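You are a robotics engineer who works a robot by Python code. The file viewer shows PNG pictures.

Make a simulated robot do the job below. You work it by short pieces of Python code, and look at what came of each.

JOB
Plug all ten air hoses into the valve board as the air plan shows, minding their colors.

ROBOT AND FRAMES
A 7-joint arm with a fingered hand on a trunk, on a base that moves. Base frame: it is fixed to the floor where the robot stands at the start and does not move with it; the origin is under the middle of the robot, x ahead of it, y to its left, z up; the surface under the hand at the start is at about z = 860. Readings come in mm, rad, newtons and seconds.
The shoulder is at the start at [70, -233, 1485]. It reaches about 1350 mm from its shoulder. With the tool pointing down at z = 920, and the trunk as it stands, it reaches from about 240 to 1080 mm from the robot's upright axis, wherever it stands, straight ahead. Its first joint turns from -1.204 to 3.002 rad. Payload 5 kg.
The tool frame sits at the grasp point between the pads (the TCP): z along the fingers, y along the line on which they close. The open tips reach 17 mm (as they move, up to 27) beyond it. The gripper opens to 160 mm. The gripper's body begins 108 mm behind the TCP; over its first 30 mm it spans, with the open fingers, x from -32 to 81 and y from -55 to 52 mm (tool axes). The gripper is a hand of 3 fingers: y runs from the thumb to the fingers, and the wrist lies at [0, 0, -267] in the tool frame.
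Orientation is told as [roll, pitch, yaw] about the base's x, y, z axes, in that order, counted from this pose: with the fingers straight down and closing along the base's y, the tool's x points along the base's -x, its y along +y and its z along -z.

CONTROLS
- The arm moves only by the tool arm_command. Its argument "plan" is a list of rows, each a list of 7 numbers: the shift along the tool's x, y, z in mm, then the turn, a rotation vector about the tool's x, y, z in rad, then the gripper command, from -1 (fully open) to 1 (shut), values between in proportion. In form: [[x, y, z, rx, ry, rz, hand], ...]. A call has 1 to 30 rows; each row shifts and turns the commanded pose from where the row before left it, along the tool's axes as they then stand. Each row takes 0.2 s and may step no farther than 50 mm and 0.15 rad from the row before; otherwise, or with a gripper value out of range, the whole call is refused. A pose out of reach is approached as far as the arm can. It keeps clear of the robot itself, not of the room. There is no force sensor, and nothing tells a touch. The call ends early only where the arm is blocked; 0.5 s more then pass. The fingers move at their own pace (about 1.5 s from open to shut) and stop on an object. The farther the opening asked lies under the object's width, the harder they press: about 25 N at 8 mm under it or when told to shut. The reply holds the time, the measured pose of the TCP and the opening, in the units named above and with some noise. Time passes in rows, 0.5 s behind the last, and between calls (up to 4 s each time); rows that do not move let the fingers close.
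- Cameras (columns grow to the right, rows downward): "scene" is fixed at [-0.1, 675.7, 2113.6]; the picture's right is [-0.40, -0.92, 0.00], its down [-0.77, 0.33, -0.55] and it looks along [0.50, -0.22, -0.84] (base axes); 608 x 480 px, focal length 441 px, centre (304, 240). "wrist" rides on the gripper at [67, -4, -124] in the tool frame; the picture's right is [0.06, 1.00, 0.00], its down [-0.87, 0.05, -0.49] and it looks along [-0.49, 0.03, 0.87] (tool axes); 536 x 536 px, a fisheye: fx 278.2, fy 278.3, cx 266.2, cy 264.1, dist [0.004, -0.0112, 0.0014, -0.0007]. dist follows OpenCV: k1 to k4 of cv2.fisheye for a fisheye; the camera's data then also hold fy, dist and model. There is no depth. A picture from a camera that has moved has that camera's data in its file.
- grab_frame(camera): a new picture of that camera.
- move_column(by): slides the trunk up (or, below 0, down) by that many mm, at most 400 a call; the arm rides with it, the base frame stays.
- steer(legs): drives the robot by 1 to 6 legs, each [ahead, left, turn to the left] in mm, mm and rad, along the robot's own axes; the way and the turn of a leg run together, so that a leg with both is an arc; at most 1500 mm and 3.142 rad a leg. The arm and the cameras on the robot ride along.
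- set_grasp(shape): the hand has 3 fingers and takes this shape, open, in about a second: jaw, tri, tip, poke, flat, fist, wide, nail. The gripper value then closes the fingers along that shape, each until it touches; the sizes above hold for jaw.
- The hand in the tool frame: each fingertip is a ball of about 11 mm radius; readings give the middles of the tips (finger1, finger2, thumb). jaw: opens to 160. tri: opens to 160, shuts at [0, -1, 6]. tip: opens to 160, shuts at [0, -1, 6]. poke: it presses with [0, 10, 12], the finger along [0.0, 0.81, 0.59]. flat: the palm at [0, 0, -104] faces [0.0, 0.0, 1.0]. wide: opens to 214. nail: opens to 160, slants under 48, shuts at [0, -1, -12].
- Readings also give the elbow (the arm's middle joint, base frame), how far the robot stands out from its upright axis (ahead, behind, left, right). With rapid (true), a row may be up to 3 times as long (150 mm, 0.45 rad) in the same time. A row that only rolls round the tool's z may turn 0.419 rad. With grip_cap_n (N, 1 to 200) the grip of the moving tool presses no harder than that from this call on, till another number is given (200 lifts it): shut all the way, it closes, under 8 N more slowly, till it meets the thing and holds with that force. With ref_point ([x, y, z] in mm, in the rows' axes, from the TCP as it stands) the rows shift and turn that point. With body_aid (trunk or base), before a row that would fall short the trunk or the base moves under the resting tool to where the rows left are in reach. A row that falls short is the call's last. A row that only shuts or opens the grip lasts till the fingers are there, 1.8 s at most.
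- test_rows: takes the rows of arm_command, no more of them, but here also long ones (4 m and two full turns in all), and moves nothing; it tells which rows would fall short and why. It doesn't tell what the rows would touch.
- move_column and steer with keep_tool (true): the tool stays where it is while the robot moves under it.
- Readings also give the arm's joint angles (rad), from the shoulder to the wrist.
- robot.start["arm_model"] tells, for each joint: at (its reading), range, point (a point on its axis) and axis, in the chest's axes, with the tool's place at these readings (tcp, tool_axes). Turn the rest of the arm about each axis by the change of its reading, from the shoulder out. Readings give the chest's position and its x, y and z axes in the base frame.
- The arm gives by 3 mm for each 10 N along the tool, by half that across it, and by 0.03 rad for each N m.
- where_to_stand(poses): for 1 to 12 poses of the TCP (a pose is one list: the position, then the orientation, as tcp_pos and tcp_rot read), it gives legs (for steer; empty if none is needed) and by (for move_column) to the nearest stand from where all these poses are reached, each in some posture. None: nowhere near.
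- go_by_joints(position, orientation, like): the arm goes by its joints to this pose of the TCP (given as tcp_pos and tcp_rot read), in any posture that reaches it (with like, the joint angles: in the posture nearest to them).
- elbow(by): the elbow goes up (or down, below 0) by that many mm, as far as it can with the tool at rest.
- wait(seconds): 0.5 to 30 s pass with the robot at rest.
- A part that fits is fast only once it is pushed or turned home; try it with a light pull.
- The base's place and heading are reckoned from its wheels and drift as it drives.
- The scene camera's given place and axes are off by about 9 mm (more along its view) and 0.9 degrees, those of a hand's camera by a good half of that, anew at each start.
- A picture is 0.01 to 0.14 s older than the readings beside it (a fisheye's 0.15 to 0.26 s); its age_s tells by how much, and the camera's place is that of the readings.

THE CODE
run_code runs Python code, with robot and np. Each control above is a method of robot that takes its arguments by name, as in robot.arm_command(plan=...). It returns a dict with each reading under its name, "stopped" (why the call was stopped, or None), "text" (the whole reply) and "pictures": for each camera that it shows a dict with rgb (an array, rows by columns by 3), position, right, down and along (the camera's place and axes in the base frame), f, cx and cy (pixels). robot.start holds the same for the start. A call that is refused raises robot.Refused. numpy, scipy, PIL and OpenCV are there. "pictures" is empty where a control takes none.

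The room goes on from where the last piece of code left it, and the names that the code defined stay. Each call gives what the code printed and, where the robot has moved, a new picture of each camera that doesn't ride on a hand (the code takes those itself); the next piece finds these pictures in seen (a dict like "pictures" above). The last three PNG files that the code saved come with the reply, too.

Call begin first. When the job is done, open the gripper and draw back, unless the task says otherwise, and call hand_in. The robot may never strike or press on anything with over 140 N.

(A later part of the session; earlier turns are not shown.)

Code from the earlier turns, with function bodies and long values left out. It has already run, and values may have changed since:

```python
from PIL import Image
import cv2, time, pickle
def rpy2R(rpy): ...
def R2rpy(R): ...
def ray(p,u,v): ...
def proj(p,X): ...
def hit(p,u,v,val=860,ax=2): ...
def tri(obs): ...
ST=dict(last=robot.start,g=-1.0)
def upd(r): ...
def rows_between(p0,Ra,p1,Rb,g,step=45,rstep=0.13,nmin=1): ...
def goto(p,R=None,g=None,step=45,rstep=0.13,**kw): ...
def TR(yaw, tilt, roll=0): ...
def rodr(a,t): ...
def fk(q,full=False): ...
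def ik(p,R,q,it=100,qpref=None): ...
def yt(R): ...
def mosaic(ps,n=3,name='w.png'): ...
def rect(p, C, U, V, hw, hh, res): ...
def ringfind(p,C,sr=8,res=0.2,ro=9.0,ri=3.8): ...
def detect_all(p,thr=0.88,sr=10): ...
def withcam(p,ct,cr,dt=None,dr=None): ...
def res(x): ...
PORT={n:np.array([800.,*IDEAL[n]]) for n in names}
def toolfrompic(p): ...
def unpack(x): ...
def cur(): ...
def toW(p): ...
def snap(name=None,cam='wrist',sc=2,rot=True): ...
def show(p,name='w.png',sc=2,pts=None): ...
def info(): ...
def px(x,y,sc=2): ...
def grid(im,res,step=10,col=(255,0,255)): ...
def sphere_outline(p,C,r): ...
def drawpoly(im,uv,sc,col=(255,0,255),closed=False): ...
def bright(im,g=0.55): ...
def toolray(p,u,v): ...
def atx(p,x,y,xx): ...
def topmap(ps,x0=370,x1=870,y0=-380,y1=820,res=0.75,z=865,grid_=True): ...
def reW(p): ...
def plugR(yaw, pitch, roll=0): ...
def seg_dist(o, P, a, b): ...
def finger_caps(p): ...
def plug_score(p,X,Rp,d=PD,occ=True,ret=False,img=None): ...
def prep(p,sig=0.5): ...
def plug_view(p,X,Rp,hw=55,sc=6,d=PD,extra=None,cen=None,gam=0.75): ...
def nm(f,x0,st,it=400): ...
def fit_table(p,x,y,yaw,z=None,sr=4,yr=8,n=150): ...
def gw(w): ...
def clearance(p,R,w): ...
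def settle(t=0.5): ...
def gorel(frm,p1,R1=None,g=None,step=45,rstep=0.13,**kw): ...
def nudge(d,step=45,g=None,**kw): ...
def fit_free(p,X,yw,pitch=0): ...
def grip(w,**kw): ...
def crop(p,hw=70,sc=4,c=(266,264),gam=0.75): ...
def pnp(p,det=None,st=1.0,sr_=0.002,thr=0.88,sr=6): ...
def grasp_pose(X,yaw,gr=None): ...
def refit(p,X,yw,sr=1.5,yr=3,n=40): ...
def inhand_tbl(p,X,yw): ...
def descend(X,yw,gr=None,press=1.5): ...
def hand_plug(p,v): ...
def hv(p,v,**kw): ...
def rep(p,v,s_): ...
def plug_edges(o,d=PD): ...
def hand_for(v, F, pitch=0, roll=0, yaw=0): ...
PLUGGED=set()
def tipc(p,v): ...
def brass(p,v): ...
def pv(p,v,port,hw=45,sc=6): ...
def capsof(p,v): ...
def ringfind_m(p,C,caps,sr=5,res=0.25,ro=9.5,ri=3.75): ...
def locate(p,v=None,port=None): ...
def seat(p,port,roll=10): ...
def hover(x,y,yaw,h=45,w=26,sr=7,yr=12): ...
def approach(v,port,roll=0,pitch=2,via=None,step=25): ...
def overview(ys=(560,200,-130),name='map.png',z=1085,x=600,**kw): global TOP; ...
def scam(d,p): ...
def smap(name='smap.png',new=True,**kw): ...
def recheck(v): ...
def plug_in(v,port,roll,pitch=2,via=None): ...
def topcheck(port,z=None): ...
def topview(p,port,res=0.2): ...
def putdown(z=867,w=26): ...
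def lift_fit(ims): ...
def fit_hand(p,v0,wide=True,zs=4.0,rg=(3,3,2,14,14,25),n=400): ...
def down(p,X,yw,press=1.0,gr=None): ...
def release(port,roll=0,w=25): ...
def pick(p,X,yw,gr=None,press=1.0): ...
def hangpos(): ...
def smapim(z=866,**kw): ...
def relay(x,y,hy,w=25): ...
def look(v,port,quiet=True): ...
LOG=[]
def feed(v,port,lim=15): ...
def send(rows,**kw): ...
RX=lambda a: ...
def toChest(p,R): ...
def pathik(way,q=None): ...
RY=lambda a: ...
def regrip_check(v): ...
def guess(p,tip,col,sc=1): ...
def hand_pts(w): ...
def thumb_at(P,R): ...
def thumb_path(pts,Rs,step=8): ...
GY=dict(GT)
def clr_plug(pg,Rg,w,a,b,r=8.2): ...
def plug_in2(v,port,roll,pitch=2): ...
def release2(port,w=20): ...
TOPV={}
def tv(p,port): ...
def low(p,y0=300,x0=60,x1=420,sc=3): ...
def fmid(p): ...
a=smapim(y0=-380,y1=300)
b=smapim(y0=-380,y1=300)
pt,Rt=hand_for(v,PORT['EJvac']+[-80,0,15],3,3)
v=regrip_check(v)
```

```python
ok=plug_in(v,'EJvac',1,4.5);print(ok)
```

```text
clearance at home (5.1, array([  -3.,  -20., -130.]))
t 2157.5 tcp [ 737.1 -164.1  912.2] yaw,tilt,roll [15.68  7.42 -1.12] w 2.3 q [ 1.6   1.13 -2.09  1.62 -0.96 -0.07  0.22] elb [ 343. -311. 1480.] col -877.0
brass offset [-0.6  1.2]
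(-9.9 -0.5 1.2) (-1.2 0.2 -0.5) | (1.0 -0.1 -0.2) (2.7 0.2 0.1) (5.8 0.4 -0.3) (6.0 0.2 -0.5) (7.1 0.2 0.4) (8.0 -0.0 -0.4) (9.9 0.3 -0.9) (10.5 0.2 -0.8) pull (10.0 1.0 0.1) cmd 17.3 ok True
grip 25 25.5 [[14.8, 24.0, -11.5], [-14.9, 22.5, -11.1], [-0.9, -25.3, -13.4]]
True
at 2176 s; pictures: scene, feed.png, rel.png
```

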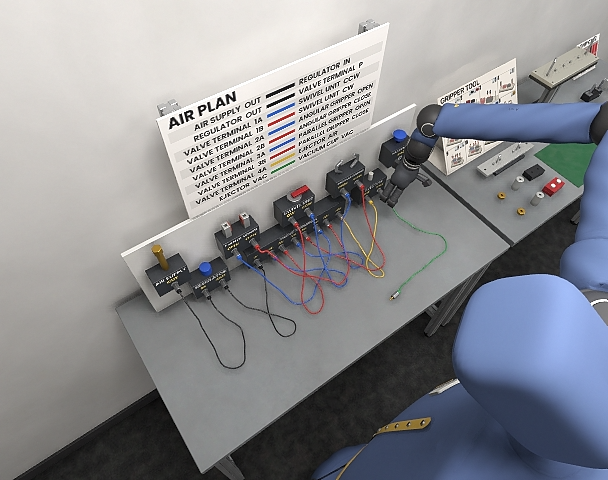

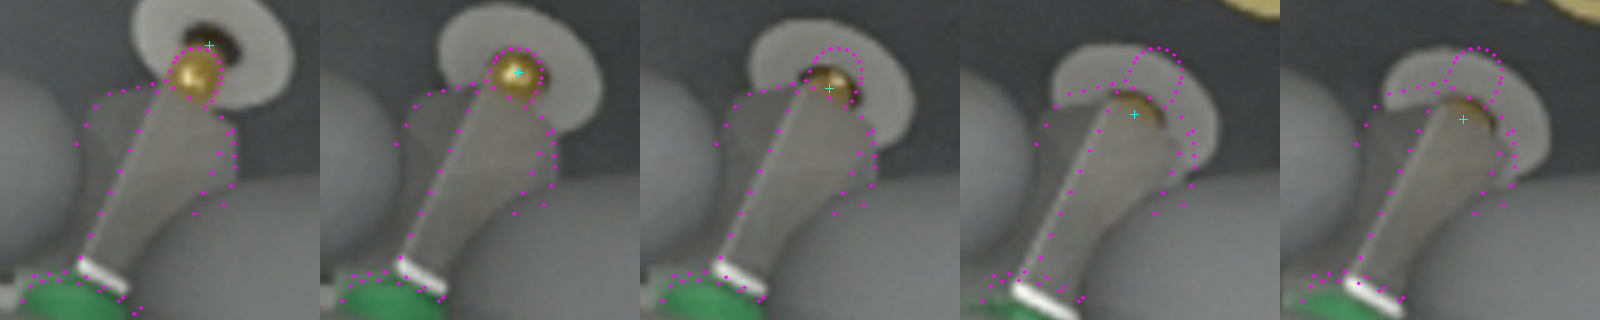

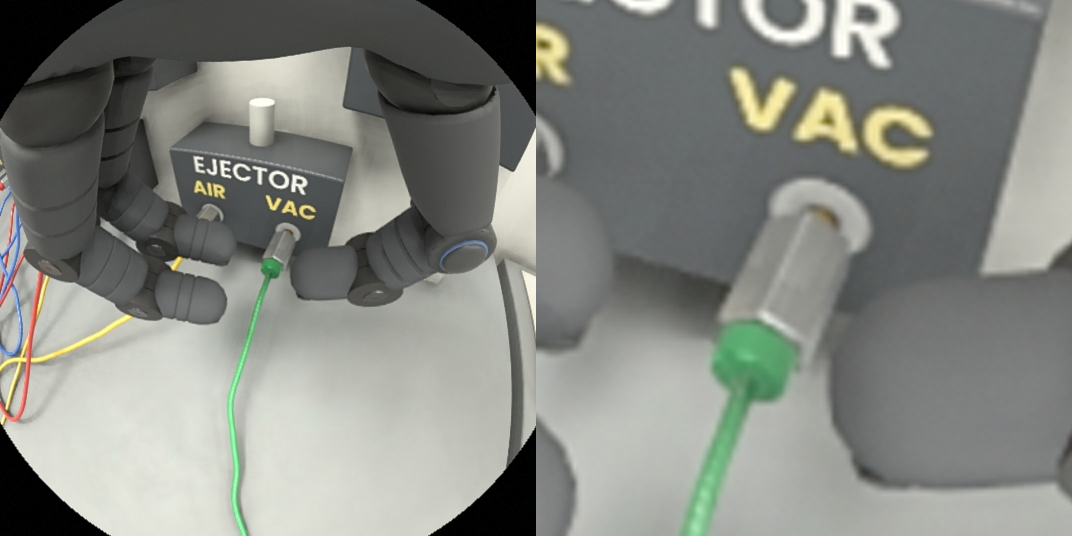

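```python
PLUGGED.discard('EJvac')
goto([735,-161,945],TR(4,6,1),step=10,rstep=0.08);settle()
p,det=locate(snap(),v,'EJvac');print(det)
def fit_port(p,port):
    def f(a,img):
        Rp=plugR(a[1],a[2],a[3]);Xf=PORT[port]+Rp@[-a[0],0,0]+[0,a[4],a[5]]
        return -plug_score(p,Xf,Rp,img=img)+0.1*(a[4]**2+a[5]**2)+0.002*(a[1]**2+a[2]**2)
    i1=prep(p,1.2);i0=prep(p);best=None
    for g0 in (0,3,6):
        for r0 in (-20,0,20):
            a,_=nm(lambda a:f(a,i1),np.array([g0,0,0,r0,0,0.]),[1,2,2,8,.5,.5],150);a,s_=nm(lambda a:f(a,i0),a,[.5,1,1,4,.3,.3],200)
            if best is None or s_<best[1]:best=(a,s_)
    a=best[0];Rp=plugR(a[1],a[2],a[3]);return a,PORT[port]+Rp@[-a[0],0,0]+[0,a[4],a[5]],Rp,-best[1]
a,Xf,Rp,s_=fit_port(p,'EJvac');print(a.round(1),s_)
Image.fromarray(plug_view(p,Xf,Rp,hw=45,sc=6)).save('b.png');show(p,'a.png',1.2)
```

```text
{'EJvac': array([259.559, 309.406])}
[ 8.2 -1.1 -0.9 -5.9 -0.1 -0.1] 3.4288634953455857
at 2178 s; pictures: scene, b.png, a.png
```

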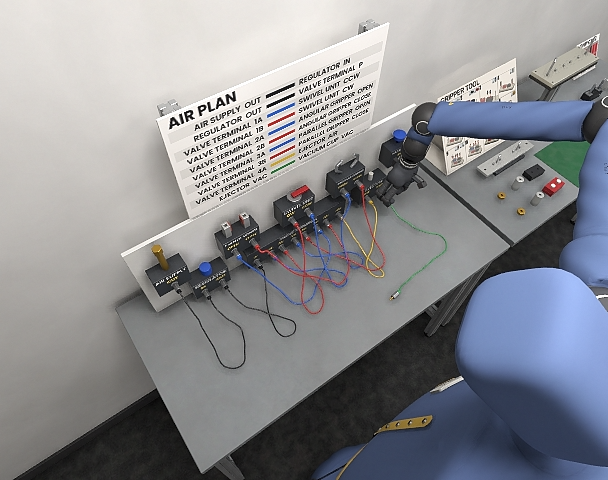

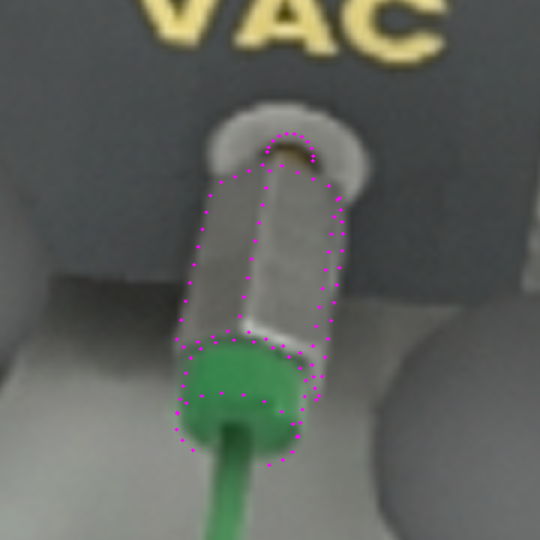

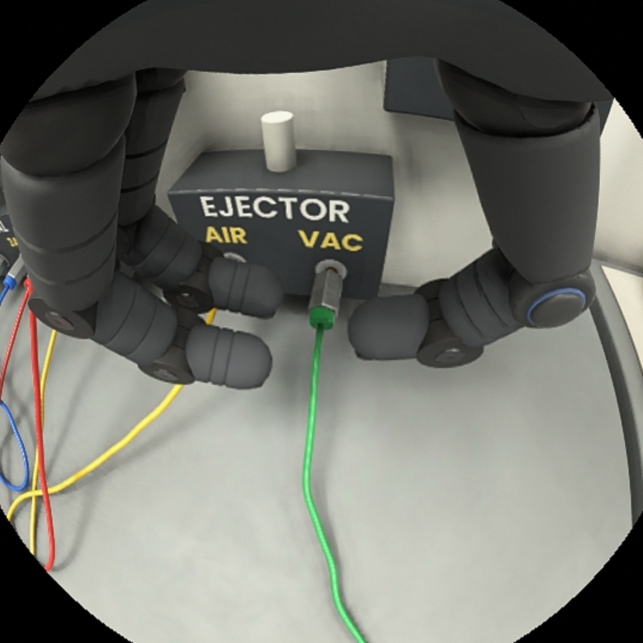

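```python
vs=np.array([-11.3,-1.0,-4.1,-4,-6,0])
F=PORT['EJvac']-[7.2,0,0]
pt,Rt=hand_for(vs,F,0,2);print(pt,clearance(*hand_for(vs,PORT['EJvac'],0,2),8),clr_plug(pt,Rt,25,[800,-100,920],[769,-100,920]))
gorel(p['tcp'],pt+[0,0,18],Rt,step=8);settle()
for dz in (0,0):
    p,det=locate(snap(),vs,'EJvac');print(det,p['tcp'][0].round(1))
    gorel(p['tcp'],pt+[0,0,dz],Rt,step=5);settle()
p,det=locate(snap(),vs,'EJvac');print(det,(p['tcp'][0]-pt).round(1))
Image.fromarray(hv(p,vs,hw=45,sc=6)).save('b.png')
```

```text
[ 766.948 -159.607  914.747] (2.3, array([-15.,  15., -12.])) 4.9
{} [ 764.9 -160.5  932.3]
{'EJvac': array([262.799, 299.344])} [ 769.4 -158.4  916.5]
{'EJvac': array([263.892, 305.615])} [-1.2  0.2  0.8]
at 2182 s; pictures: scene, b.png
```

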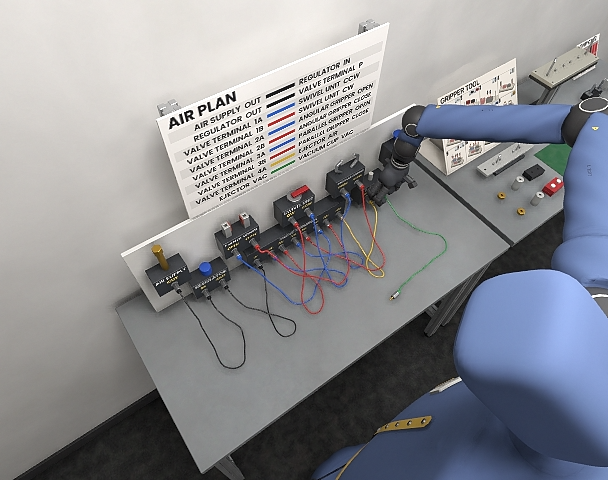

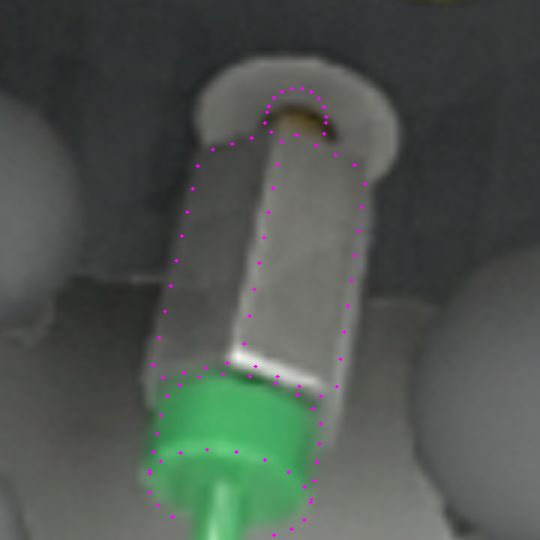

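```python
grip(0,grip_cap_n=5)
ST['g']=1.0;send([[0,0,0,0,0,0,1]],grip_cap_n=12);settle();grip(0,grip_cap_n=25);settle(0.5)
v=regrip_check(vs)
LOG.clear();p,e=look(v,'EJvac',quiet=False)
```

```text
grip 0 4.3 [[14.7, 9.1, -13.4], [-15.4, 12.7, -10.6], [-0.8, -16.9, -12.7]]
grip 0 0.0 [[14.3, -0.4, -17.0], [-15.0, 13.9, -9.7], [-0.2, -13.8, -12.7]]
in hand [-11.2   0.2  -4.1  -7.3  -9.8  -7.8] score 2.7 front [-25.9  -1.6  -1.6] s of tips [42.1 14.  25.5]
(4.1 -0.5 -1.8)
at 2187 s; pictures: scene, w2.png
```

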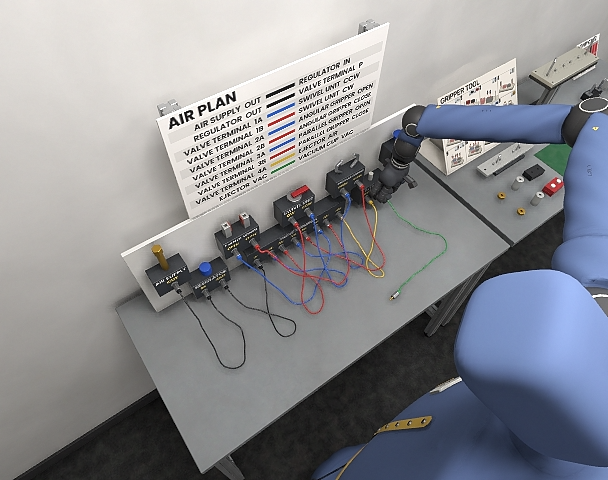

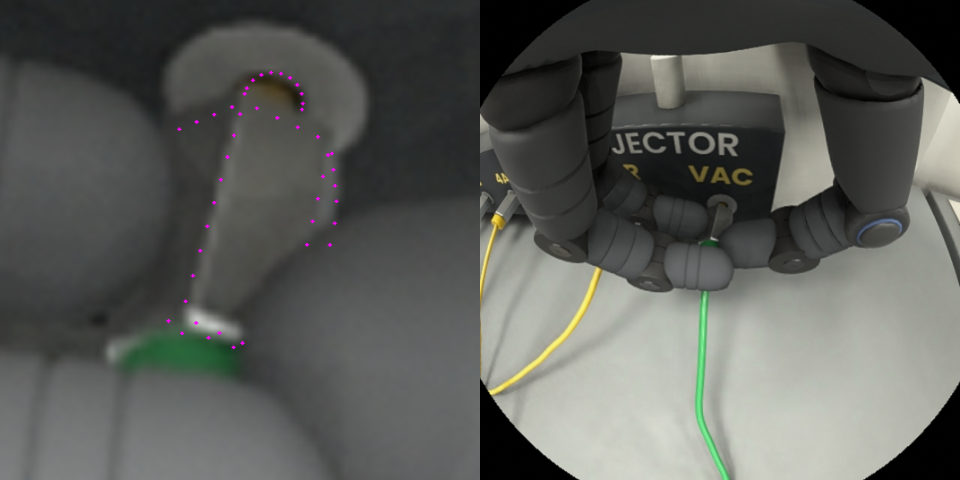

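```python
ims=[];LOG.clear()
for d in (2.5,2.5,2.5,2,2):
    nudge([d,0,0]);settle();p,e=look(v,'EJvac');ims.append(crop(p,36,4,(266,279),0.6))
print(LOG);Image.fromarray(np.hstack(ims)).save('feed.png')
```

```text
['(4.3 -0.4 -2.5)', '(5.3 -0.2 -3.2)', '(6.5 0.1 -3.9)', '(7.9 0.3 -3.9)', '(8.8 -0.3 -3.5)']
at 2192 s; pictures: scene, feed.png
```

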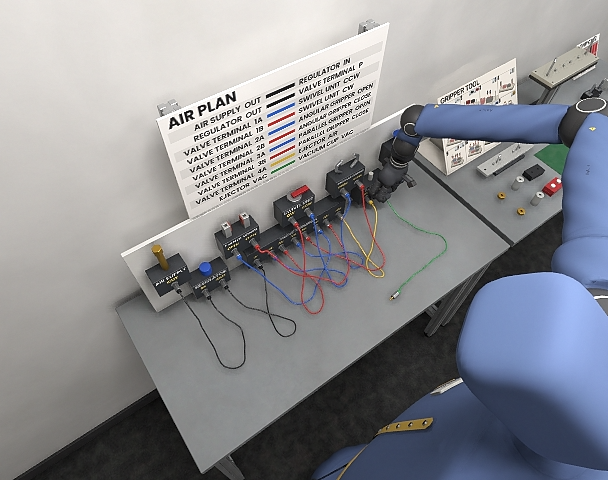

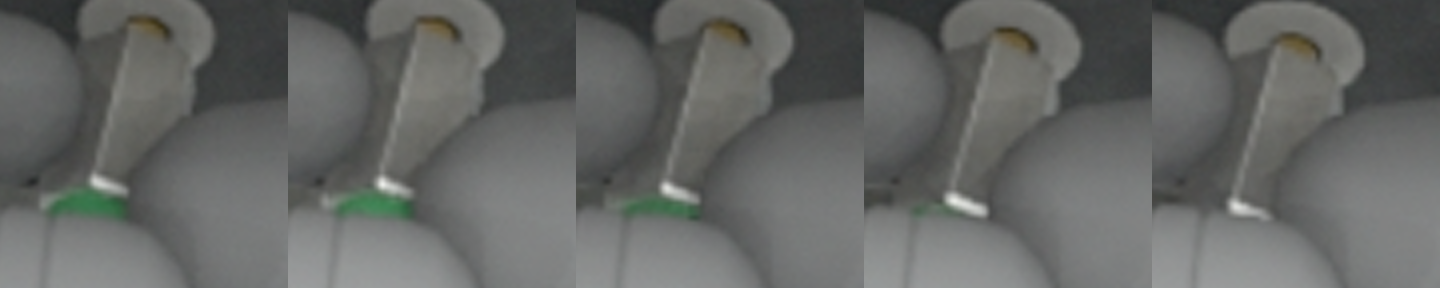

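```python
nudge([-7,0,0]);settle();grip(26);nudge([-8,0,3]);settle()
vs=np.array([-11.0,0.4,-4.1,-21,-10,0])
F=PORT['EJvac']-[7.2,0,0]
pt,Rt=hand_for(vs,F,0,0);print(pt,clearance(*hand_for(vs,PORT['EJvac'],0,0),8),clearance(pt,Rt,26),clr_plug(pt,Rt,26,[800,-100,920],[769,-100,920]))
p,det=locate(snap(),vs,'EJvac');print(det)
gorel(p['tcp'],pt+[-8,0,4],Rt,step=5,rstep=0.06);settle()
for dz in (0,0):
    p,det=locate(snap(),vs,'EJvac');print(det,p['tcp'][0].round(1))
    gorel(p['tcp'],pt+[0,0,dz],Rt,step=5);settle()
p,det=locate(snap(),vs,'EJvac');print(det,(p['tcp'][0]-pt).round(1))
Image.fromarray(hv(p,vs,hw=45,sc=6)).save('b.png');show(p,'a.png',1.2)
```

```text
grip 26 26.5 [[15.1, 23.7, -12.2], [-14.8, 23.3, -12.5], [-0.7, -24.6, -13.2]]
[ 768.54  -164.315  914.204] (5.9, array([  0., -33., -20.])) (12.2, array([  0., -36., -18.])) 4.0
{'EJvac': array([262.665, 306.99 ])}
{'EJvac': array([252.877, 305.353])} [ 760.7 -165.5  917.1]
{'EJvac': array([256.271, 299.836])} [ 768.9 -164.5  914.2]
{'EJvac': array([255.66 , 299.635])} [-0.2  0.   0.4]
at 2200 s; pictures: scene, b.png, a.png
```

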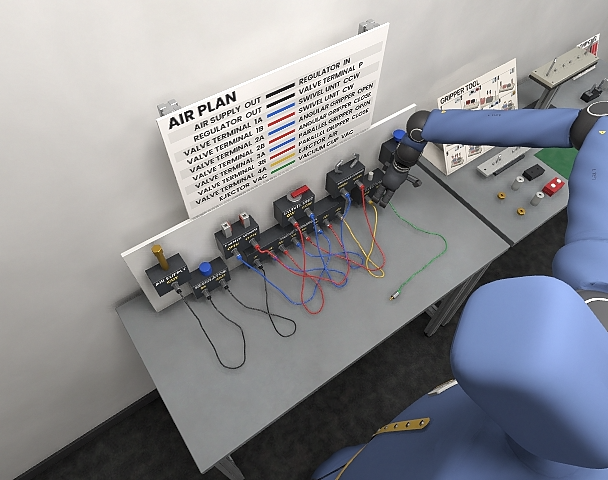

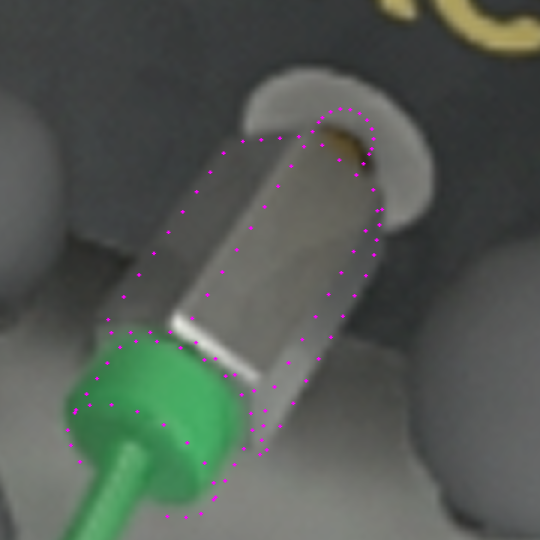

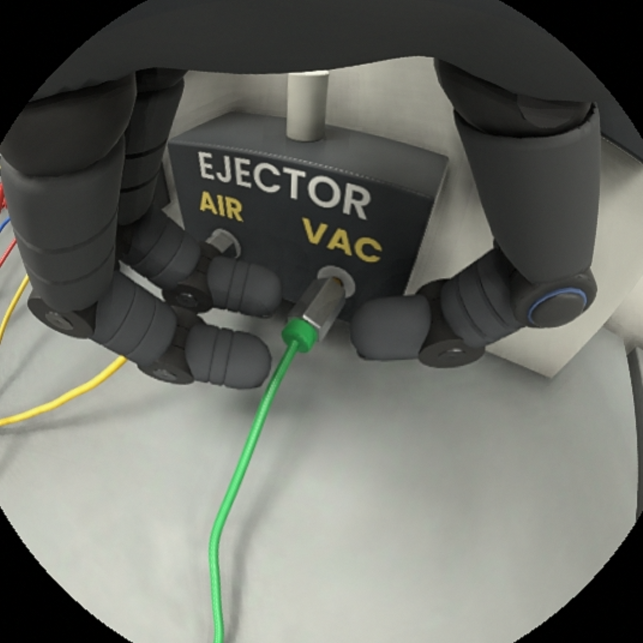

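```python
grip(0,grip_cap_n=5)
ST['g']=1.0;send([[0,0,0,0,0,0,1]],grip_cap_n=12);settle();grip(0,grip_cap_n=25);settle(0.5)
v=vs.copy();LOG.clear();p,e=look(v,'EJvac');ims=[crop(p,36,4,(262,283),0.6)]
for d in (2.5,2.5,2.5,2):
    nudge([d,0,0]);settle();p,e=look(v,'EJvac');ims.append(crop(p,36,4,(262,283),0.6))
print(LOG);Image.fromarray(np.hstack(ims)).save('feed.png')
```

```text
grip 0 2.9 [[15.2, 8.3, -11.9], [-15.1, 13.5, -11.6], [-0.2, -17.1, -13.5]]
grip 0 0.1 [[15.6, 4.8, -12.0], [-15.0, 11.7, -10.9], [0.4, -15.0, -12.4]]
['(4.7 -0.4 -0.2)', '(5.0 -0.7 -0.6)', '(5.7 -0.9 -1.3)', '(6.6 -1.1 -2.0)', '(6.7 -1.4 -1.5)']
at 2210 s; pictures: scene, feed.png
```

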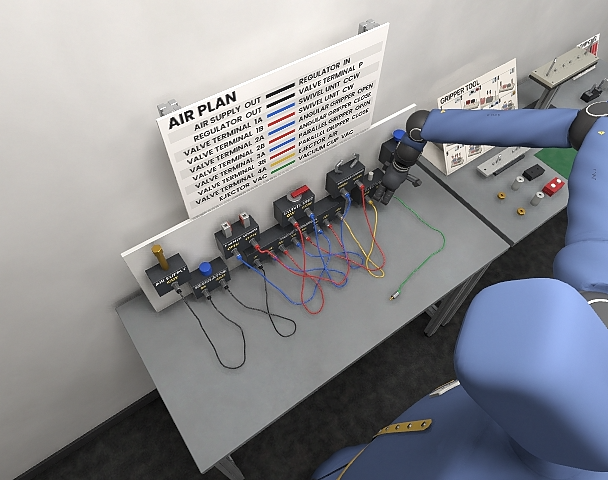

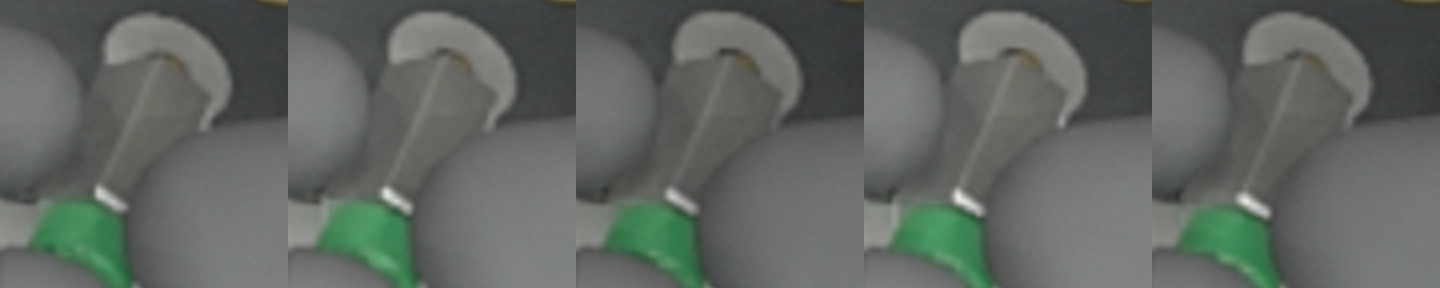

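```python
ims=[];LOG.clear();pushed=9.5
for d in (1.5,1.5,1.5):
    nudge([d,0,0]);pushed+=d;settle();p,e=look(v,'EJvac');ims.append(crop(p,36,4,(262,283),0.6))
    if e[0]>10.5 and len(ims)>1: break
print(LOG,pushed);Image.fromarray(np.hstack(ims)).save('feed.png')
```

```text
['(6.7 -1.5 -0.7)', '(7.8 -1.7 -1.6)', '(9.2 -1.8 -2.3)'] 14.0
at 2214 s; pictures: scene, feed.png
```

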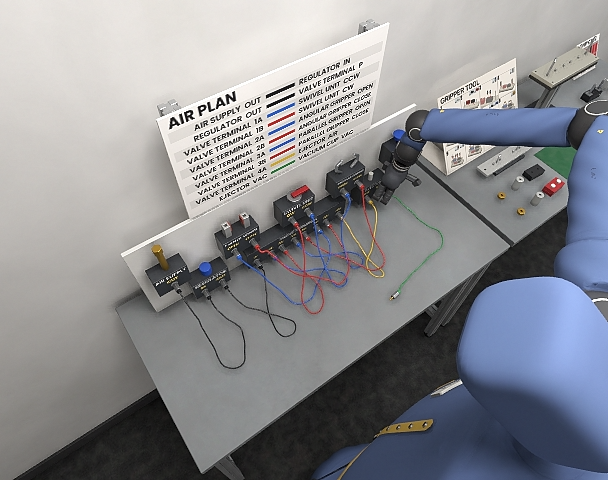

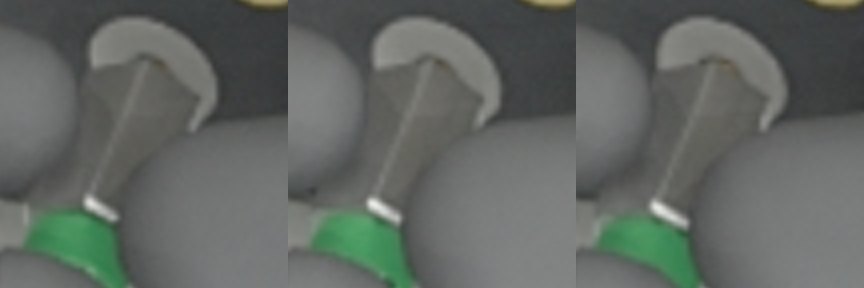

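```python
nudge([-12,0,0],step=6);settle();LOG.clear();p,e=look(v,'EJvac');ims=[crop(p,36,4,(262,283),0.6)]
for d in (-4,-4,-6,-12):
    nudge([d,0,0],step=4);settle();p,e=look(v,'EJvac');ims.append(crop(p,36,4,(262,283),0.6))
print(LOG);Image.fromarray(np.hstack(ims)).save('feed.png')
v=regrip_check(v);p=snap();c=np.round(proj(p,PORT['EJvac'])).astype(int);Image.fromarray(crop(p,40,8,c,0.6)).save('b.png')
```

```text
['(6.3 -0.7 0.2)', '(5.0 0.2 0.2)', '(-0.8 1.1 -0.5)', '(-7.0 1.9 -0.6)', '(-20.0 0.3 0.5)']
in hand [-12.8   0.4  -4.4 -12.4  -4.7  16.9] score 3.49 front [-27.4  -2.8  -3.2] s of tips [42.5 15.8 25.3]
at 2221 s; pictures: scene, feed.png, w2.png, b.png
```

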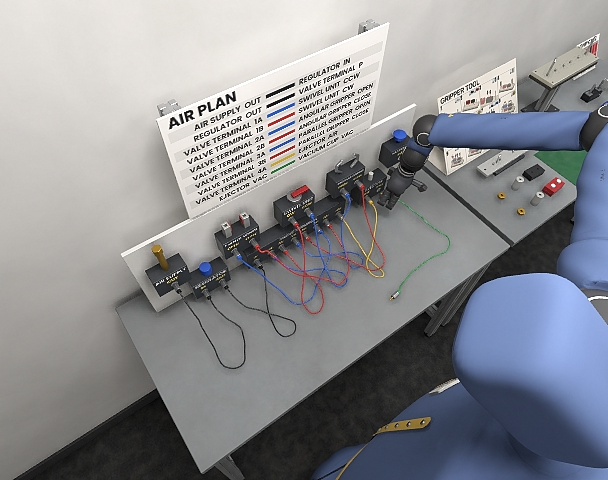

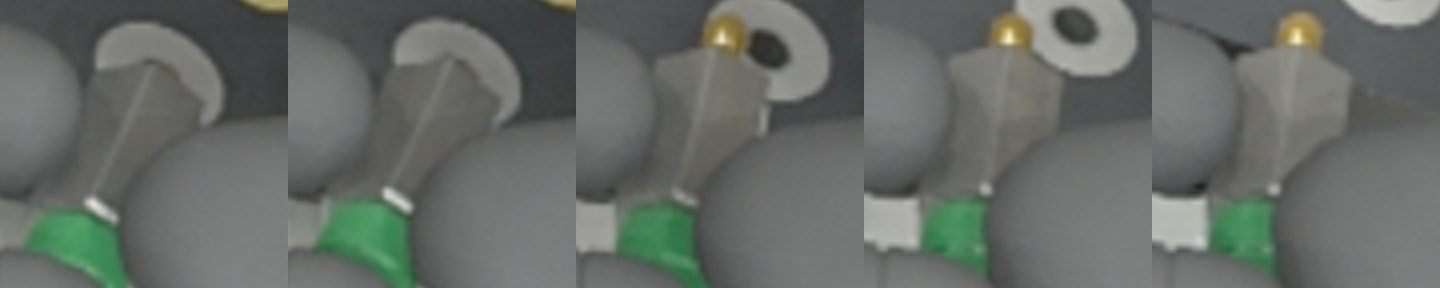

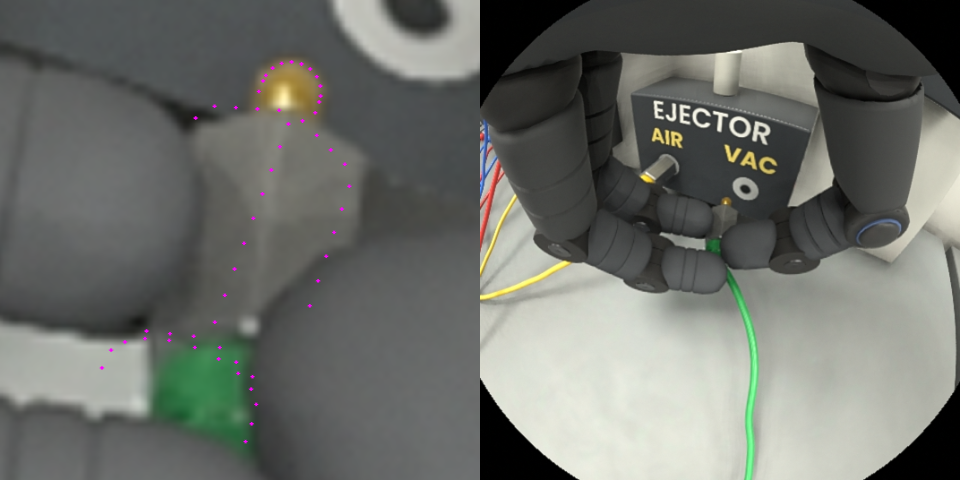

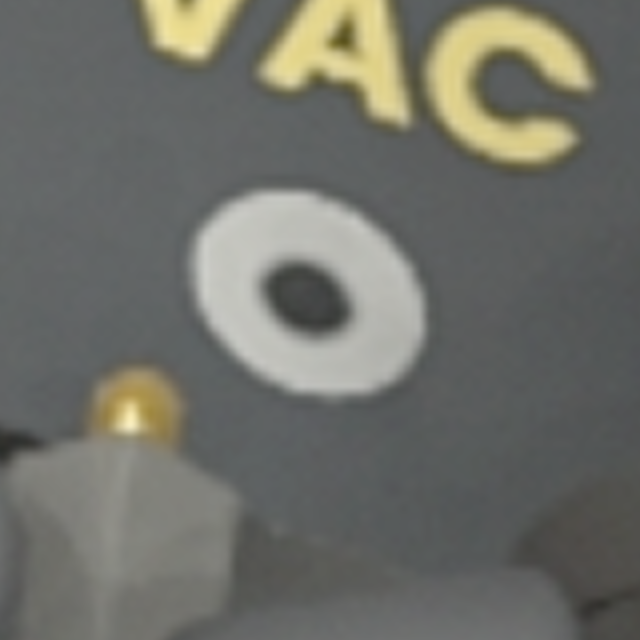

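```python
goto([700,-162,932],TR(5,8,2),step=10,rstep=0.08);settle(1)
p=snap();v,s_=fit_hand(p,np.array([-12,-1,-4.1,-4,-6,0]),zs=1.0);rep(p,v,s_)
Image.fromarray(np.hstack([hv(p,v,hw=40),cv2.resize(np.rot90(p['rgb'],2),(480,480))])).save('w2.png')
for roll in (0,3):
  for pitch in (1,2,3):
    pg,Rg=hand_for(v,PORT['EJvac'],pitch,roll);print(roll,pitch,clearance(pg,Rg,8))
```

```text
in hand [-12.8  -2.7  -4.   -5.1  -4.4   4.1] score 3.71 front [-27.7  -4.   -2.9] s of tips [43.  14.5 27.7]
0 1 (4.1, array([-15.,  15., -12.]))
0 2 (4.2, array([-15.,  15., -12.]))
0 3 (4.4, array([-15.,  15., -12.]))
3 1 (4.1, array([-15.,  15., -12.]))
3 2 (4.3, array([-15.,  15., -12.]))
3 3 (4.4, array([-15.,  15., -12.]))
at 2223 s; pictures: scene, w2.png
```

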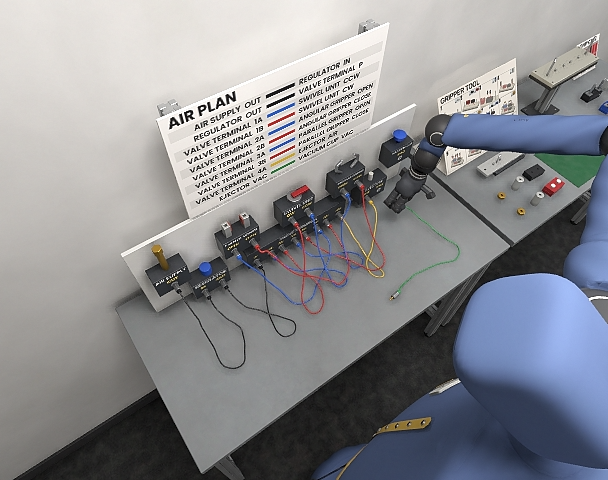

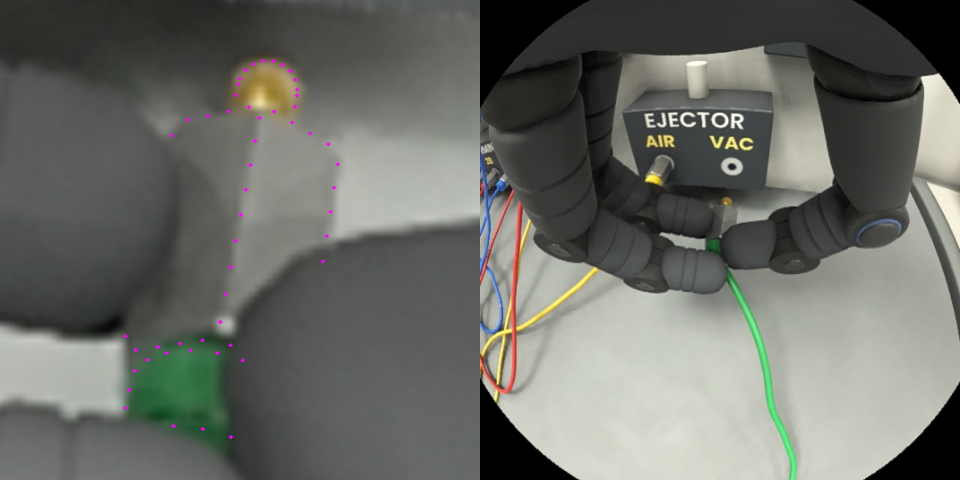

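```python
ok=plug_in2(v,'EJvac',2,2);print(ok)
```

```text
clearance at home (4.2, array([-15.,  15., -12.]))
t 2224.7 tcp [ 735.4 -157.6  913.7] yaw,tilt,roll [5.32 6.63 1.39] w 0.1 q [ 1.46  1.14 -1.89  1.6  -1.03 -0.08  0.36] elb [ 336. -314. 1453.] col -887.0
brass offset [-0.1  1.7]
(-10.8 -0.7 0.9) (-4.2 -0.3 1.4) (-1.1 0.6 -1.3) (-2.7 -0.1 0.6) | (-0.4 0.3 0.5) (2.0 0.2 1.0) (5.3 -0.1 0.4) (6.3 -0.0 0.1) (8.8 -0.2 -0.9) (10.9 0.1 -0.5) (11.6 0.0 0.5) (12.5 0.1 0.2) pull (12.6 0.6 0.3) cmd 15.8 ok True
True
at 2239 s; pictures: scene, feed.png
```

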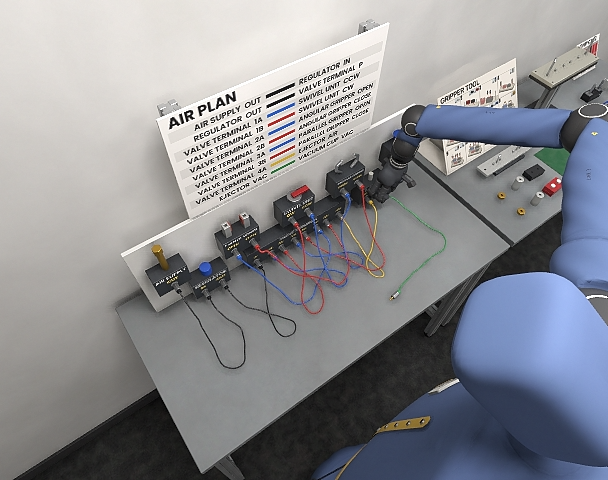

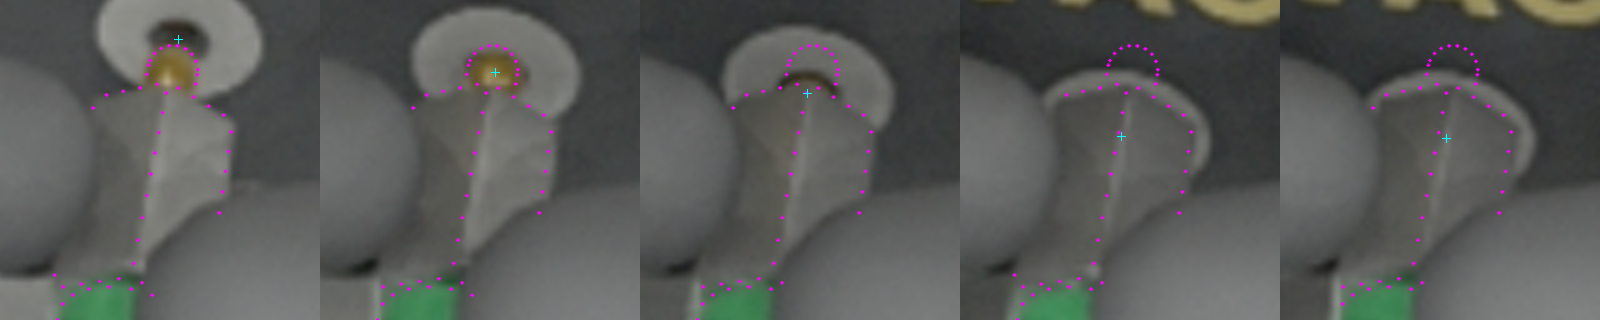

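```python
release('EJvac',2)
goto([660,-170,1040],TR(5,0),step=30)
goto([640,-180,1080],TR(95,0),step=30)
goto([660,-170,1060],TR(180,-6),step=25)
p=topcheck('EJvac',1000);tv(p,'EJvac');tv(p,'EJair');show(p,'a.png',1.3)
Image.fromarray(np.hstack([TOPV[k] for k in ('EJair','EJvac')])).save('b.png')
goto([640,-170,1060],step=30)
goto([480,20,1020],TR(105,3),step=35)
p,X,yw,s_=hover(468,48,96,sr=10,yr=15)
```

```text
grip 25 25.6 [[14.8, 23.4, -11.9], [-15.2, 23.6, -12.1], [0.3, -24.1, -13.3]]
EJvac (30.7, array([  65.,   -4., -128.]))
t 2260.0 tcp [470.6  39.5 906.5] yaw,tilt,roll [106.62   5.86  -0.66] w 26.3 q [ 1.49  1.2  -2.08  2.23 -1.03 -0.3  -0.93] elb [ 303. -331. 1456.] col -881.0
plug [467.498  60.662 868.2  ] 96.9 4.39
at 2260 s; pictures: scene, rel.png, a.png, b.png
```

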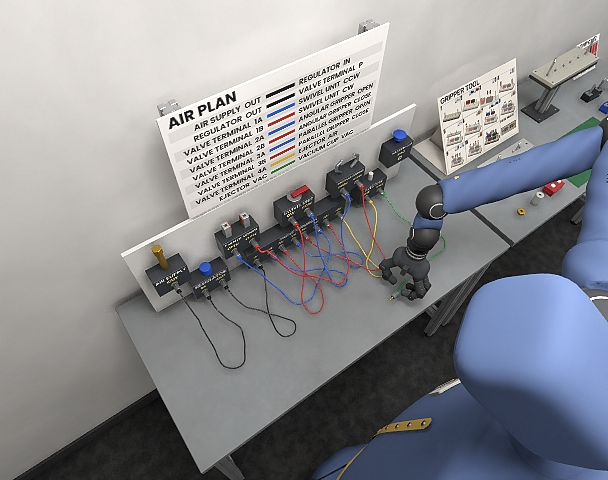

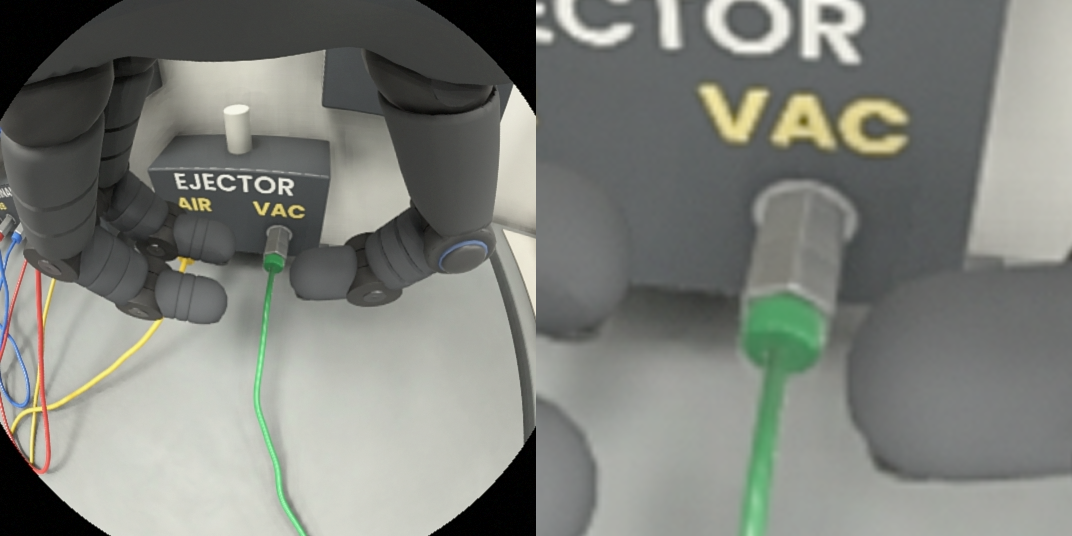

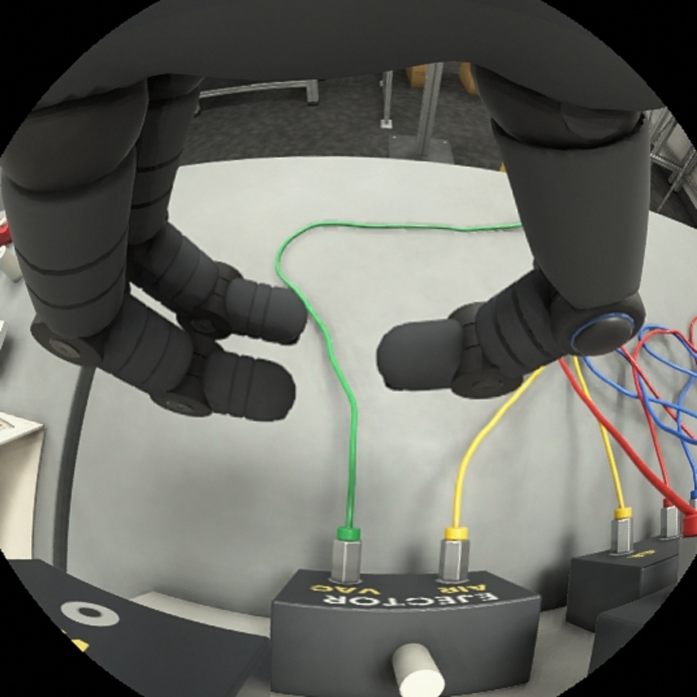

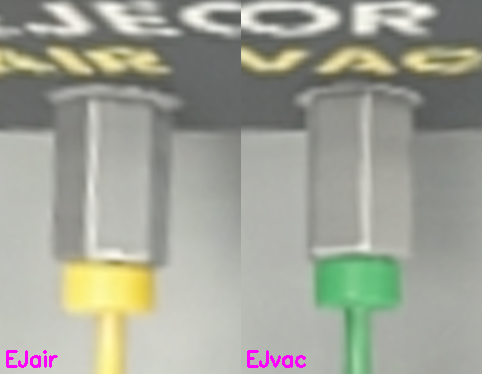

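```python
v=pick(p,X,yw,GY)
p=snap('a.png',sc=1.0)
```

```text
plug [468.006  59.405 868.2  ] 96.3 4.17
 down: s,n 27.3 0.2 h -7.7 phi 7.8 z 860.6 861.2 4.05
 down: s,n 25.7 -0.4 h -7.6 phi 7.3 z 860.7 861.8 4.11
grip 0 3.9 [[15.0, 9.4, -13.1], [-15.0, 13.2, -11.1], [-0.1, -16.1, -13.3]]
grip 0 0.0 [[15.9, -0.2, -16.1], [-15.7, 14.2, -9.7], [0.0, -12.8, -12.8]]
in hand [-11.7   1.4  -4.3 -17.1  -8.5  -6.8] score 4.23 front [-25.8  -3.   -2.1] s of tips [42.3 15.7 23.1]
at 2273 s; pictures: scene, pick.png, a.png
```

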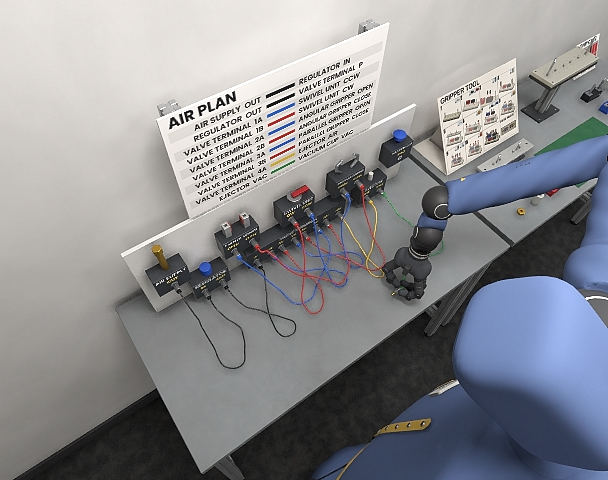

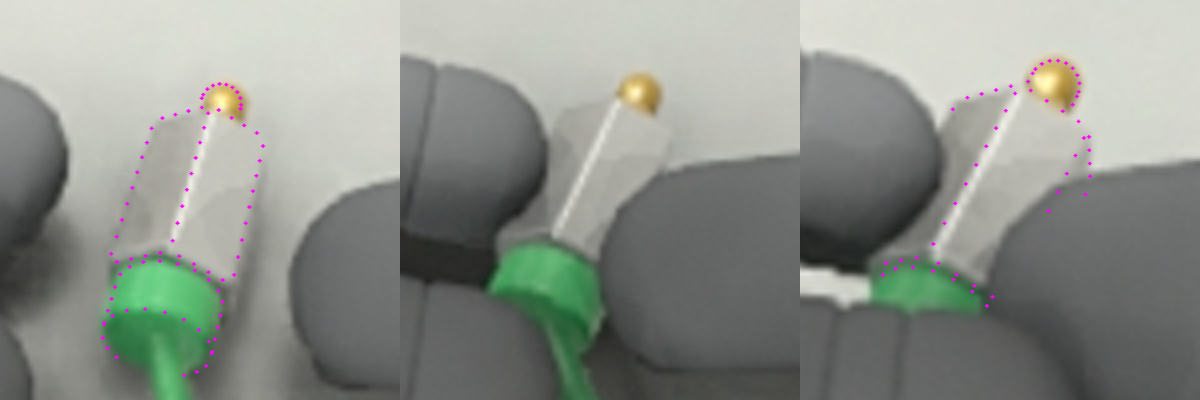

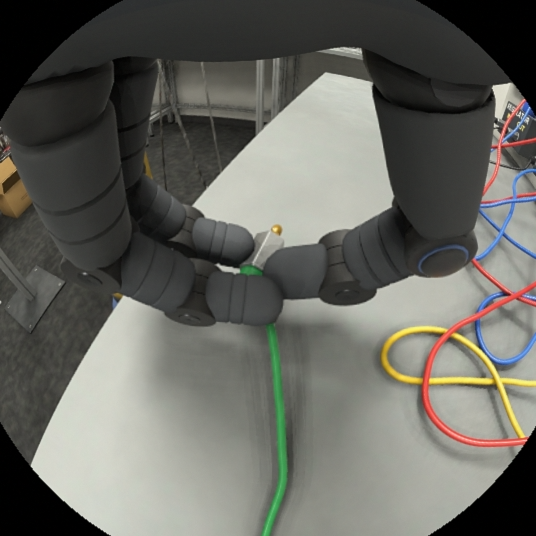

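```python
goto([490,-20,990],TR(95,8),step=20)
goto([540,-140,1120],TR(55,8),step=20)
goto([610,-225,1090],TR(20,9),step=20)
pt,Rt=hand_for(v,PORT['VAC']+[-80,0,10],2,-4);print(pt)
goto(pt,Rt,step=15,rstep=0.1);settle(1);info()
v=regrip_check(v)
for roll in (-8,-4,0): print(clearance(*hand_for(v,PORT['VAC'],2,roll),8))
```

```text
[ 695.218 -235.126 1043.628]
t 2281.3 tcp [ 694.5 -234.7 1044.4] yaw,tilt,roll [16.91  9.2  -6.71] w 0.0 q [ 1.54  1.34 -1.75  1.76 -1.22 -0.19  0.1 ] elb [ 241. -358. 1490.] col -893.0
in hand [-11.9   1.3  -4.3 -17.7  -7.7  -5. ] score 3.53 front [-26.   -3.2  -2.3] s of tips [42.4 16.  23.1]
(3.6, array([  0., -56., -48.]))
(4.1, array([  0., -56., -48.]))
(4.5, array([  0., -50., -40.]))
at 2281 s; pictures: scene, w2.png
```

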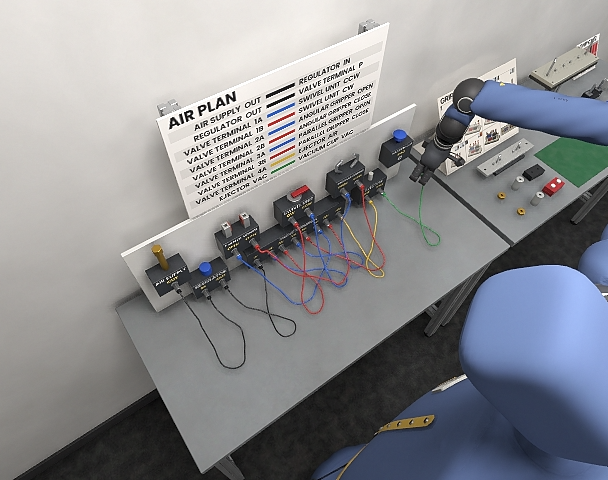

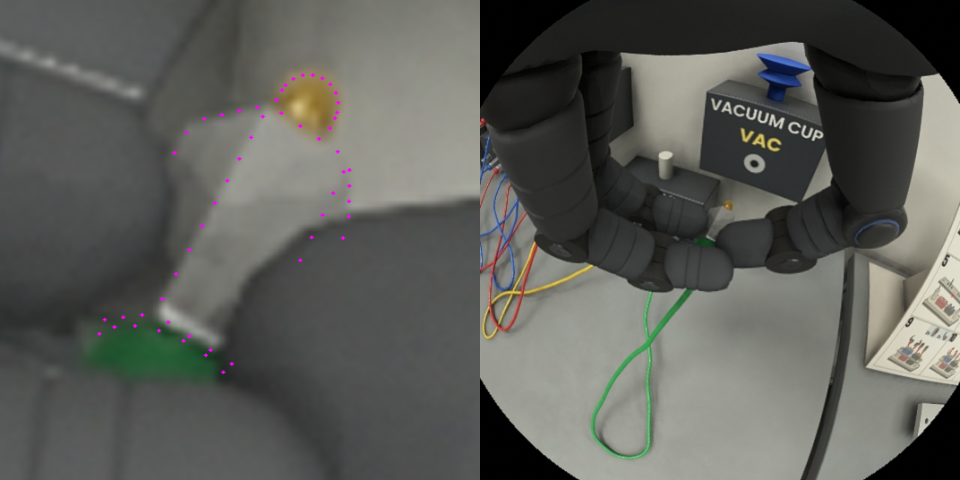

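```python
ok=plug_in2(v,'VAC',-1,2);print(ok)
```

```text
clearance at home (4.4, array([  0., -50., -40.]))
t 2282.9 tcp [ 739.5 -236.  1031.9] yaw,tilt,roll [17.11  8.94 -4.23] w 0.0 q [ 1.54  1.27 -1.74  1.63 -1.22 -0.11  0.06] elb [ 278. -338. 1482.] col -885.0
brass offset [-0.9  1.5]
(-9.1 -0.6 1.1) (-3.3 -0.0 0.4) (-1.9 0.4 -0.3) | (-0.5 -0.1 -0.9) (2.2 0.2 -1.1) (3.8 -0.2 -0.5) (5.7 -0.1 -1.2) (6.5 -0.3 -0.1) (8.9 0.3 -0.7) (9.8 0.1 -0.8) (10.6 0.0 -0.7) pull (9.9 0.7 0.1) cmd 16.6 ok True
True
at 2296 s; pictures: scene, feed.png
```

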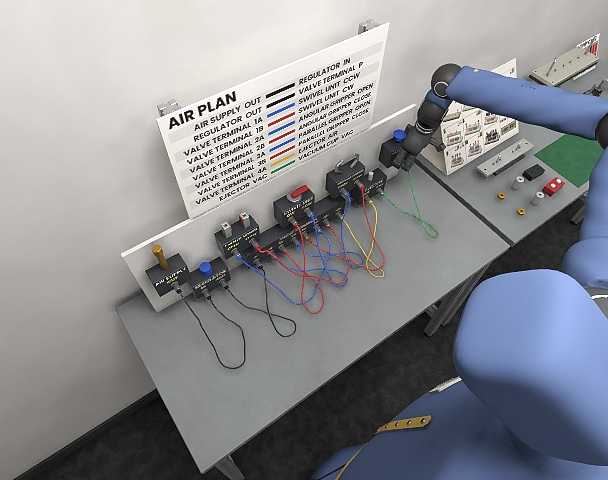

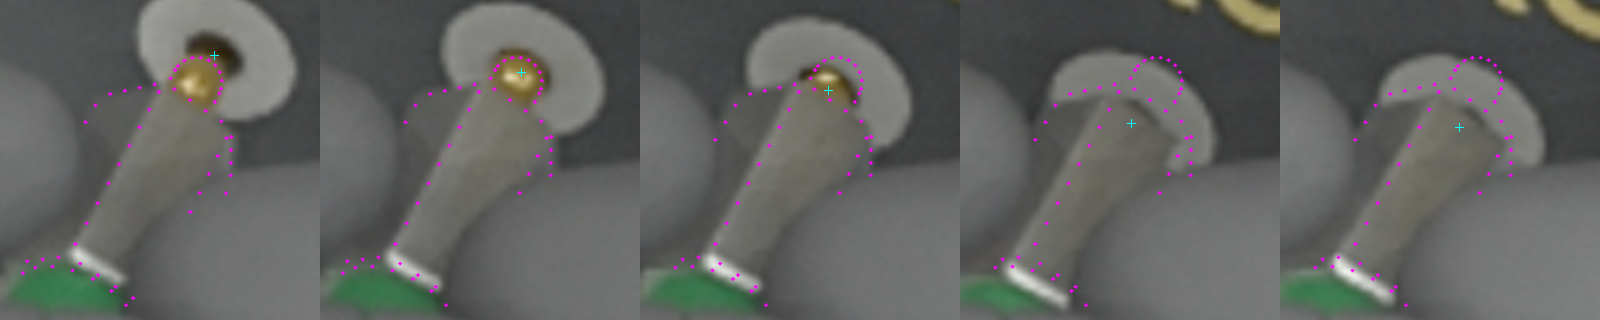

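```python
ims=[]
for d in (-5,-6,-10):
    nudge([d,0,0],step=4);settle();p=snap();ims.append(crop(p,36,4,(262,283),0.6))
Image.fromarray(np.hstack(ims)).save('feed.png')
goto([690,-235,1040],step=12);settle();v=regrip_check(v)
```

```text
in hand [-11.4   1.8  -4.1 -20.3  -4.7  -8.2] score 3.79 front [-25.4  -3.3  -2.9] s of tips [40.8 17.5 21.1]
at 2302 s; pictures: scene, feed.png, w2.png
```

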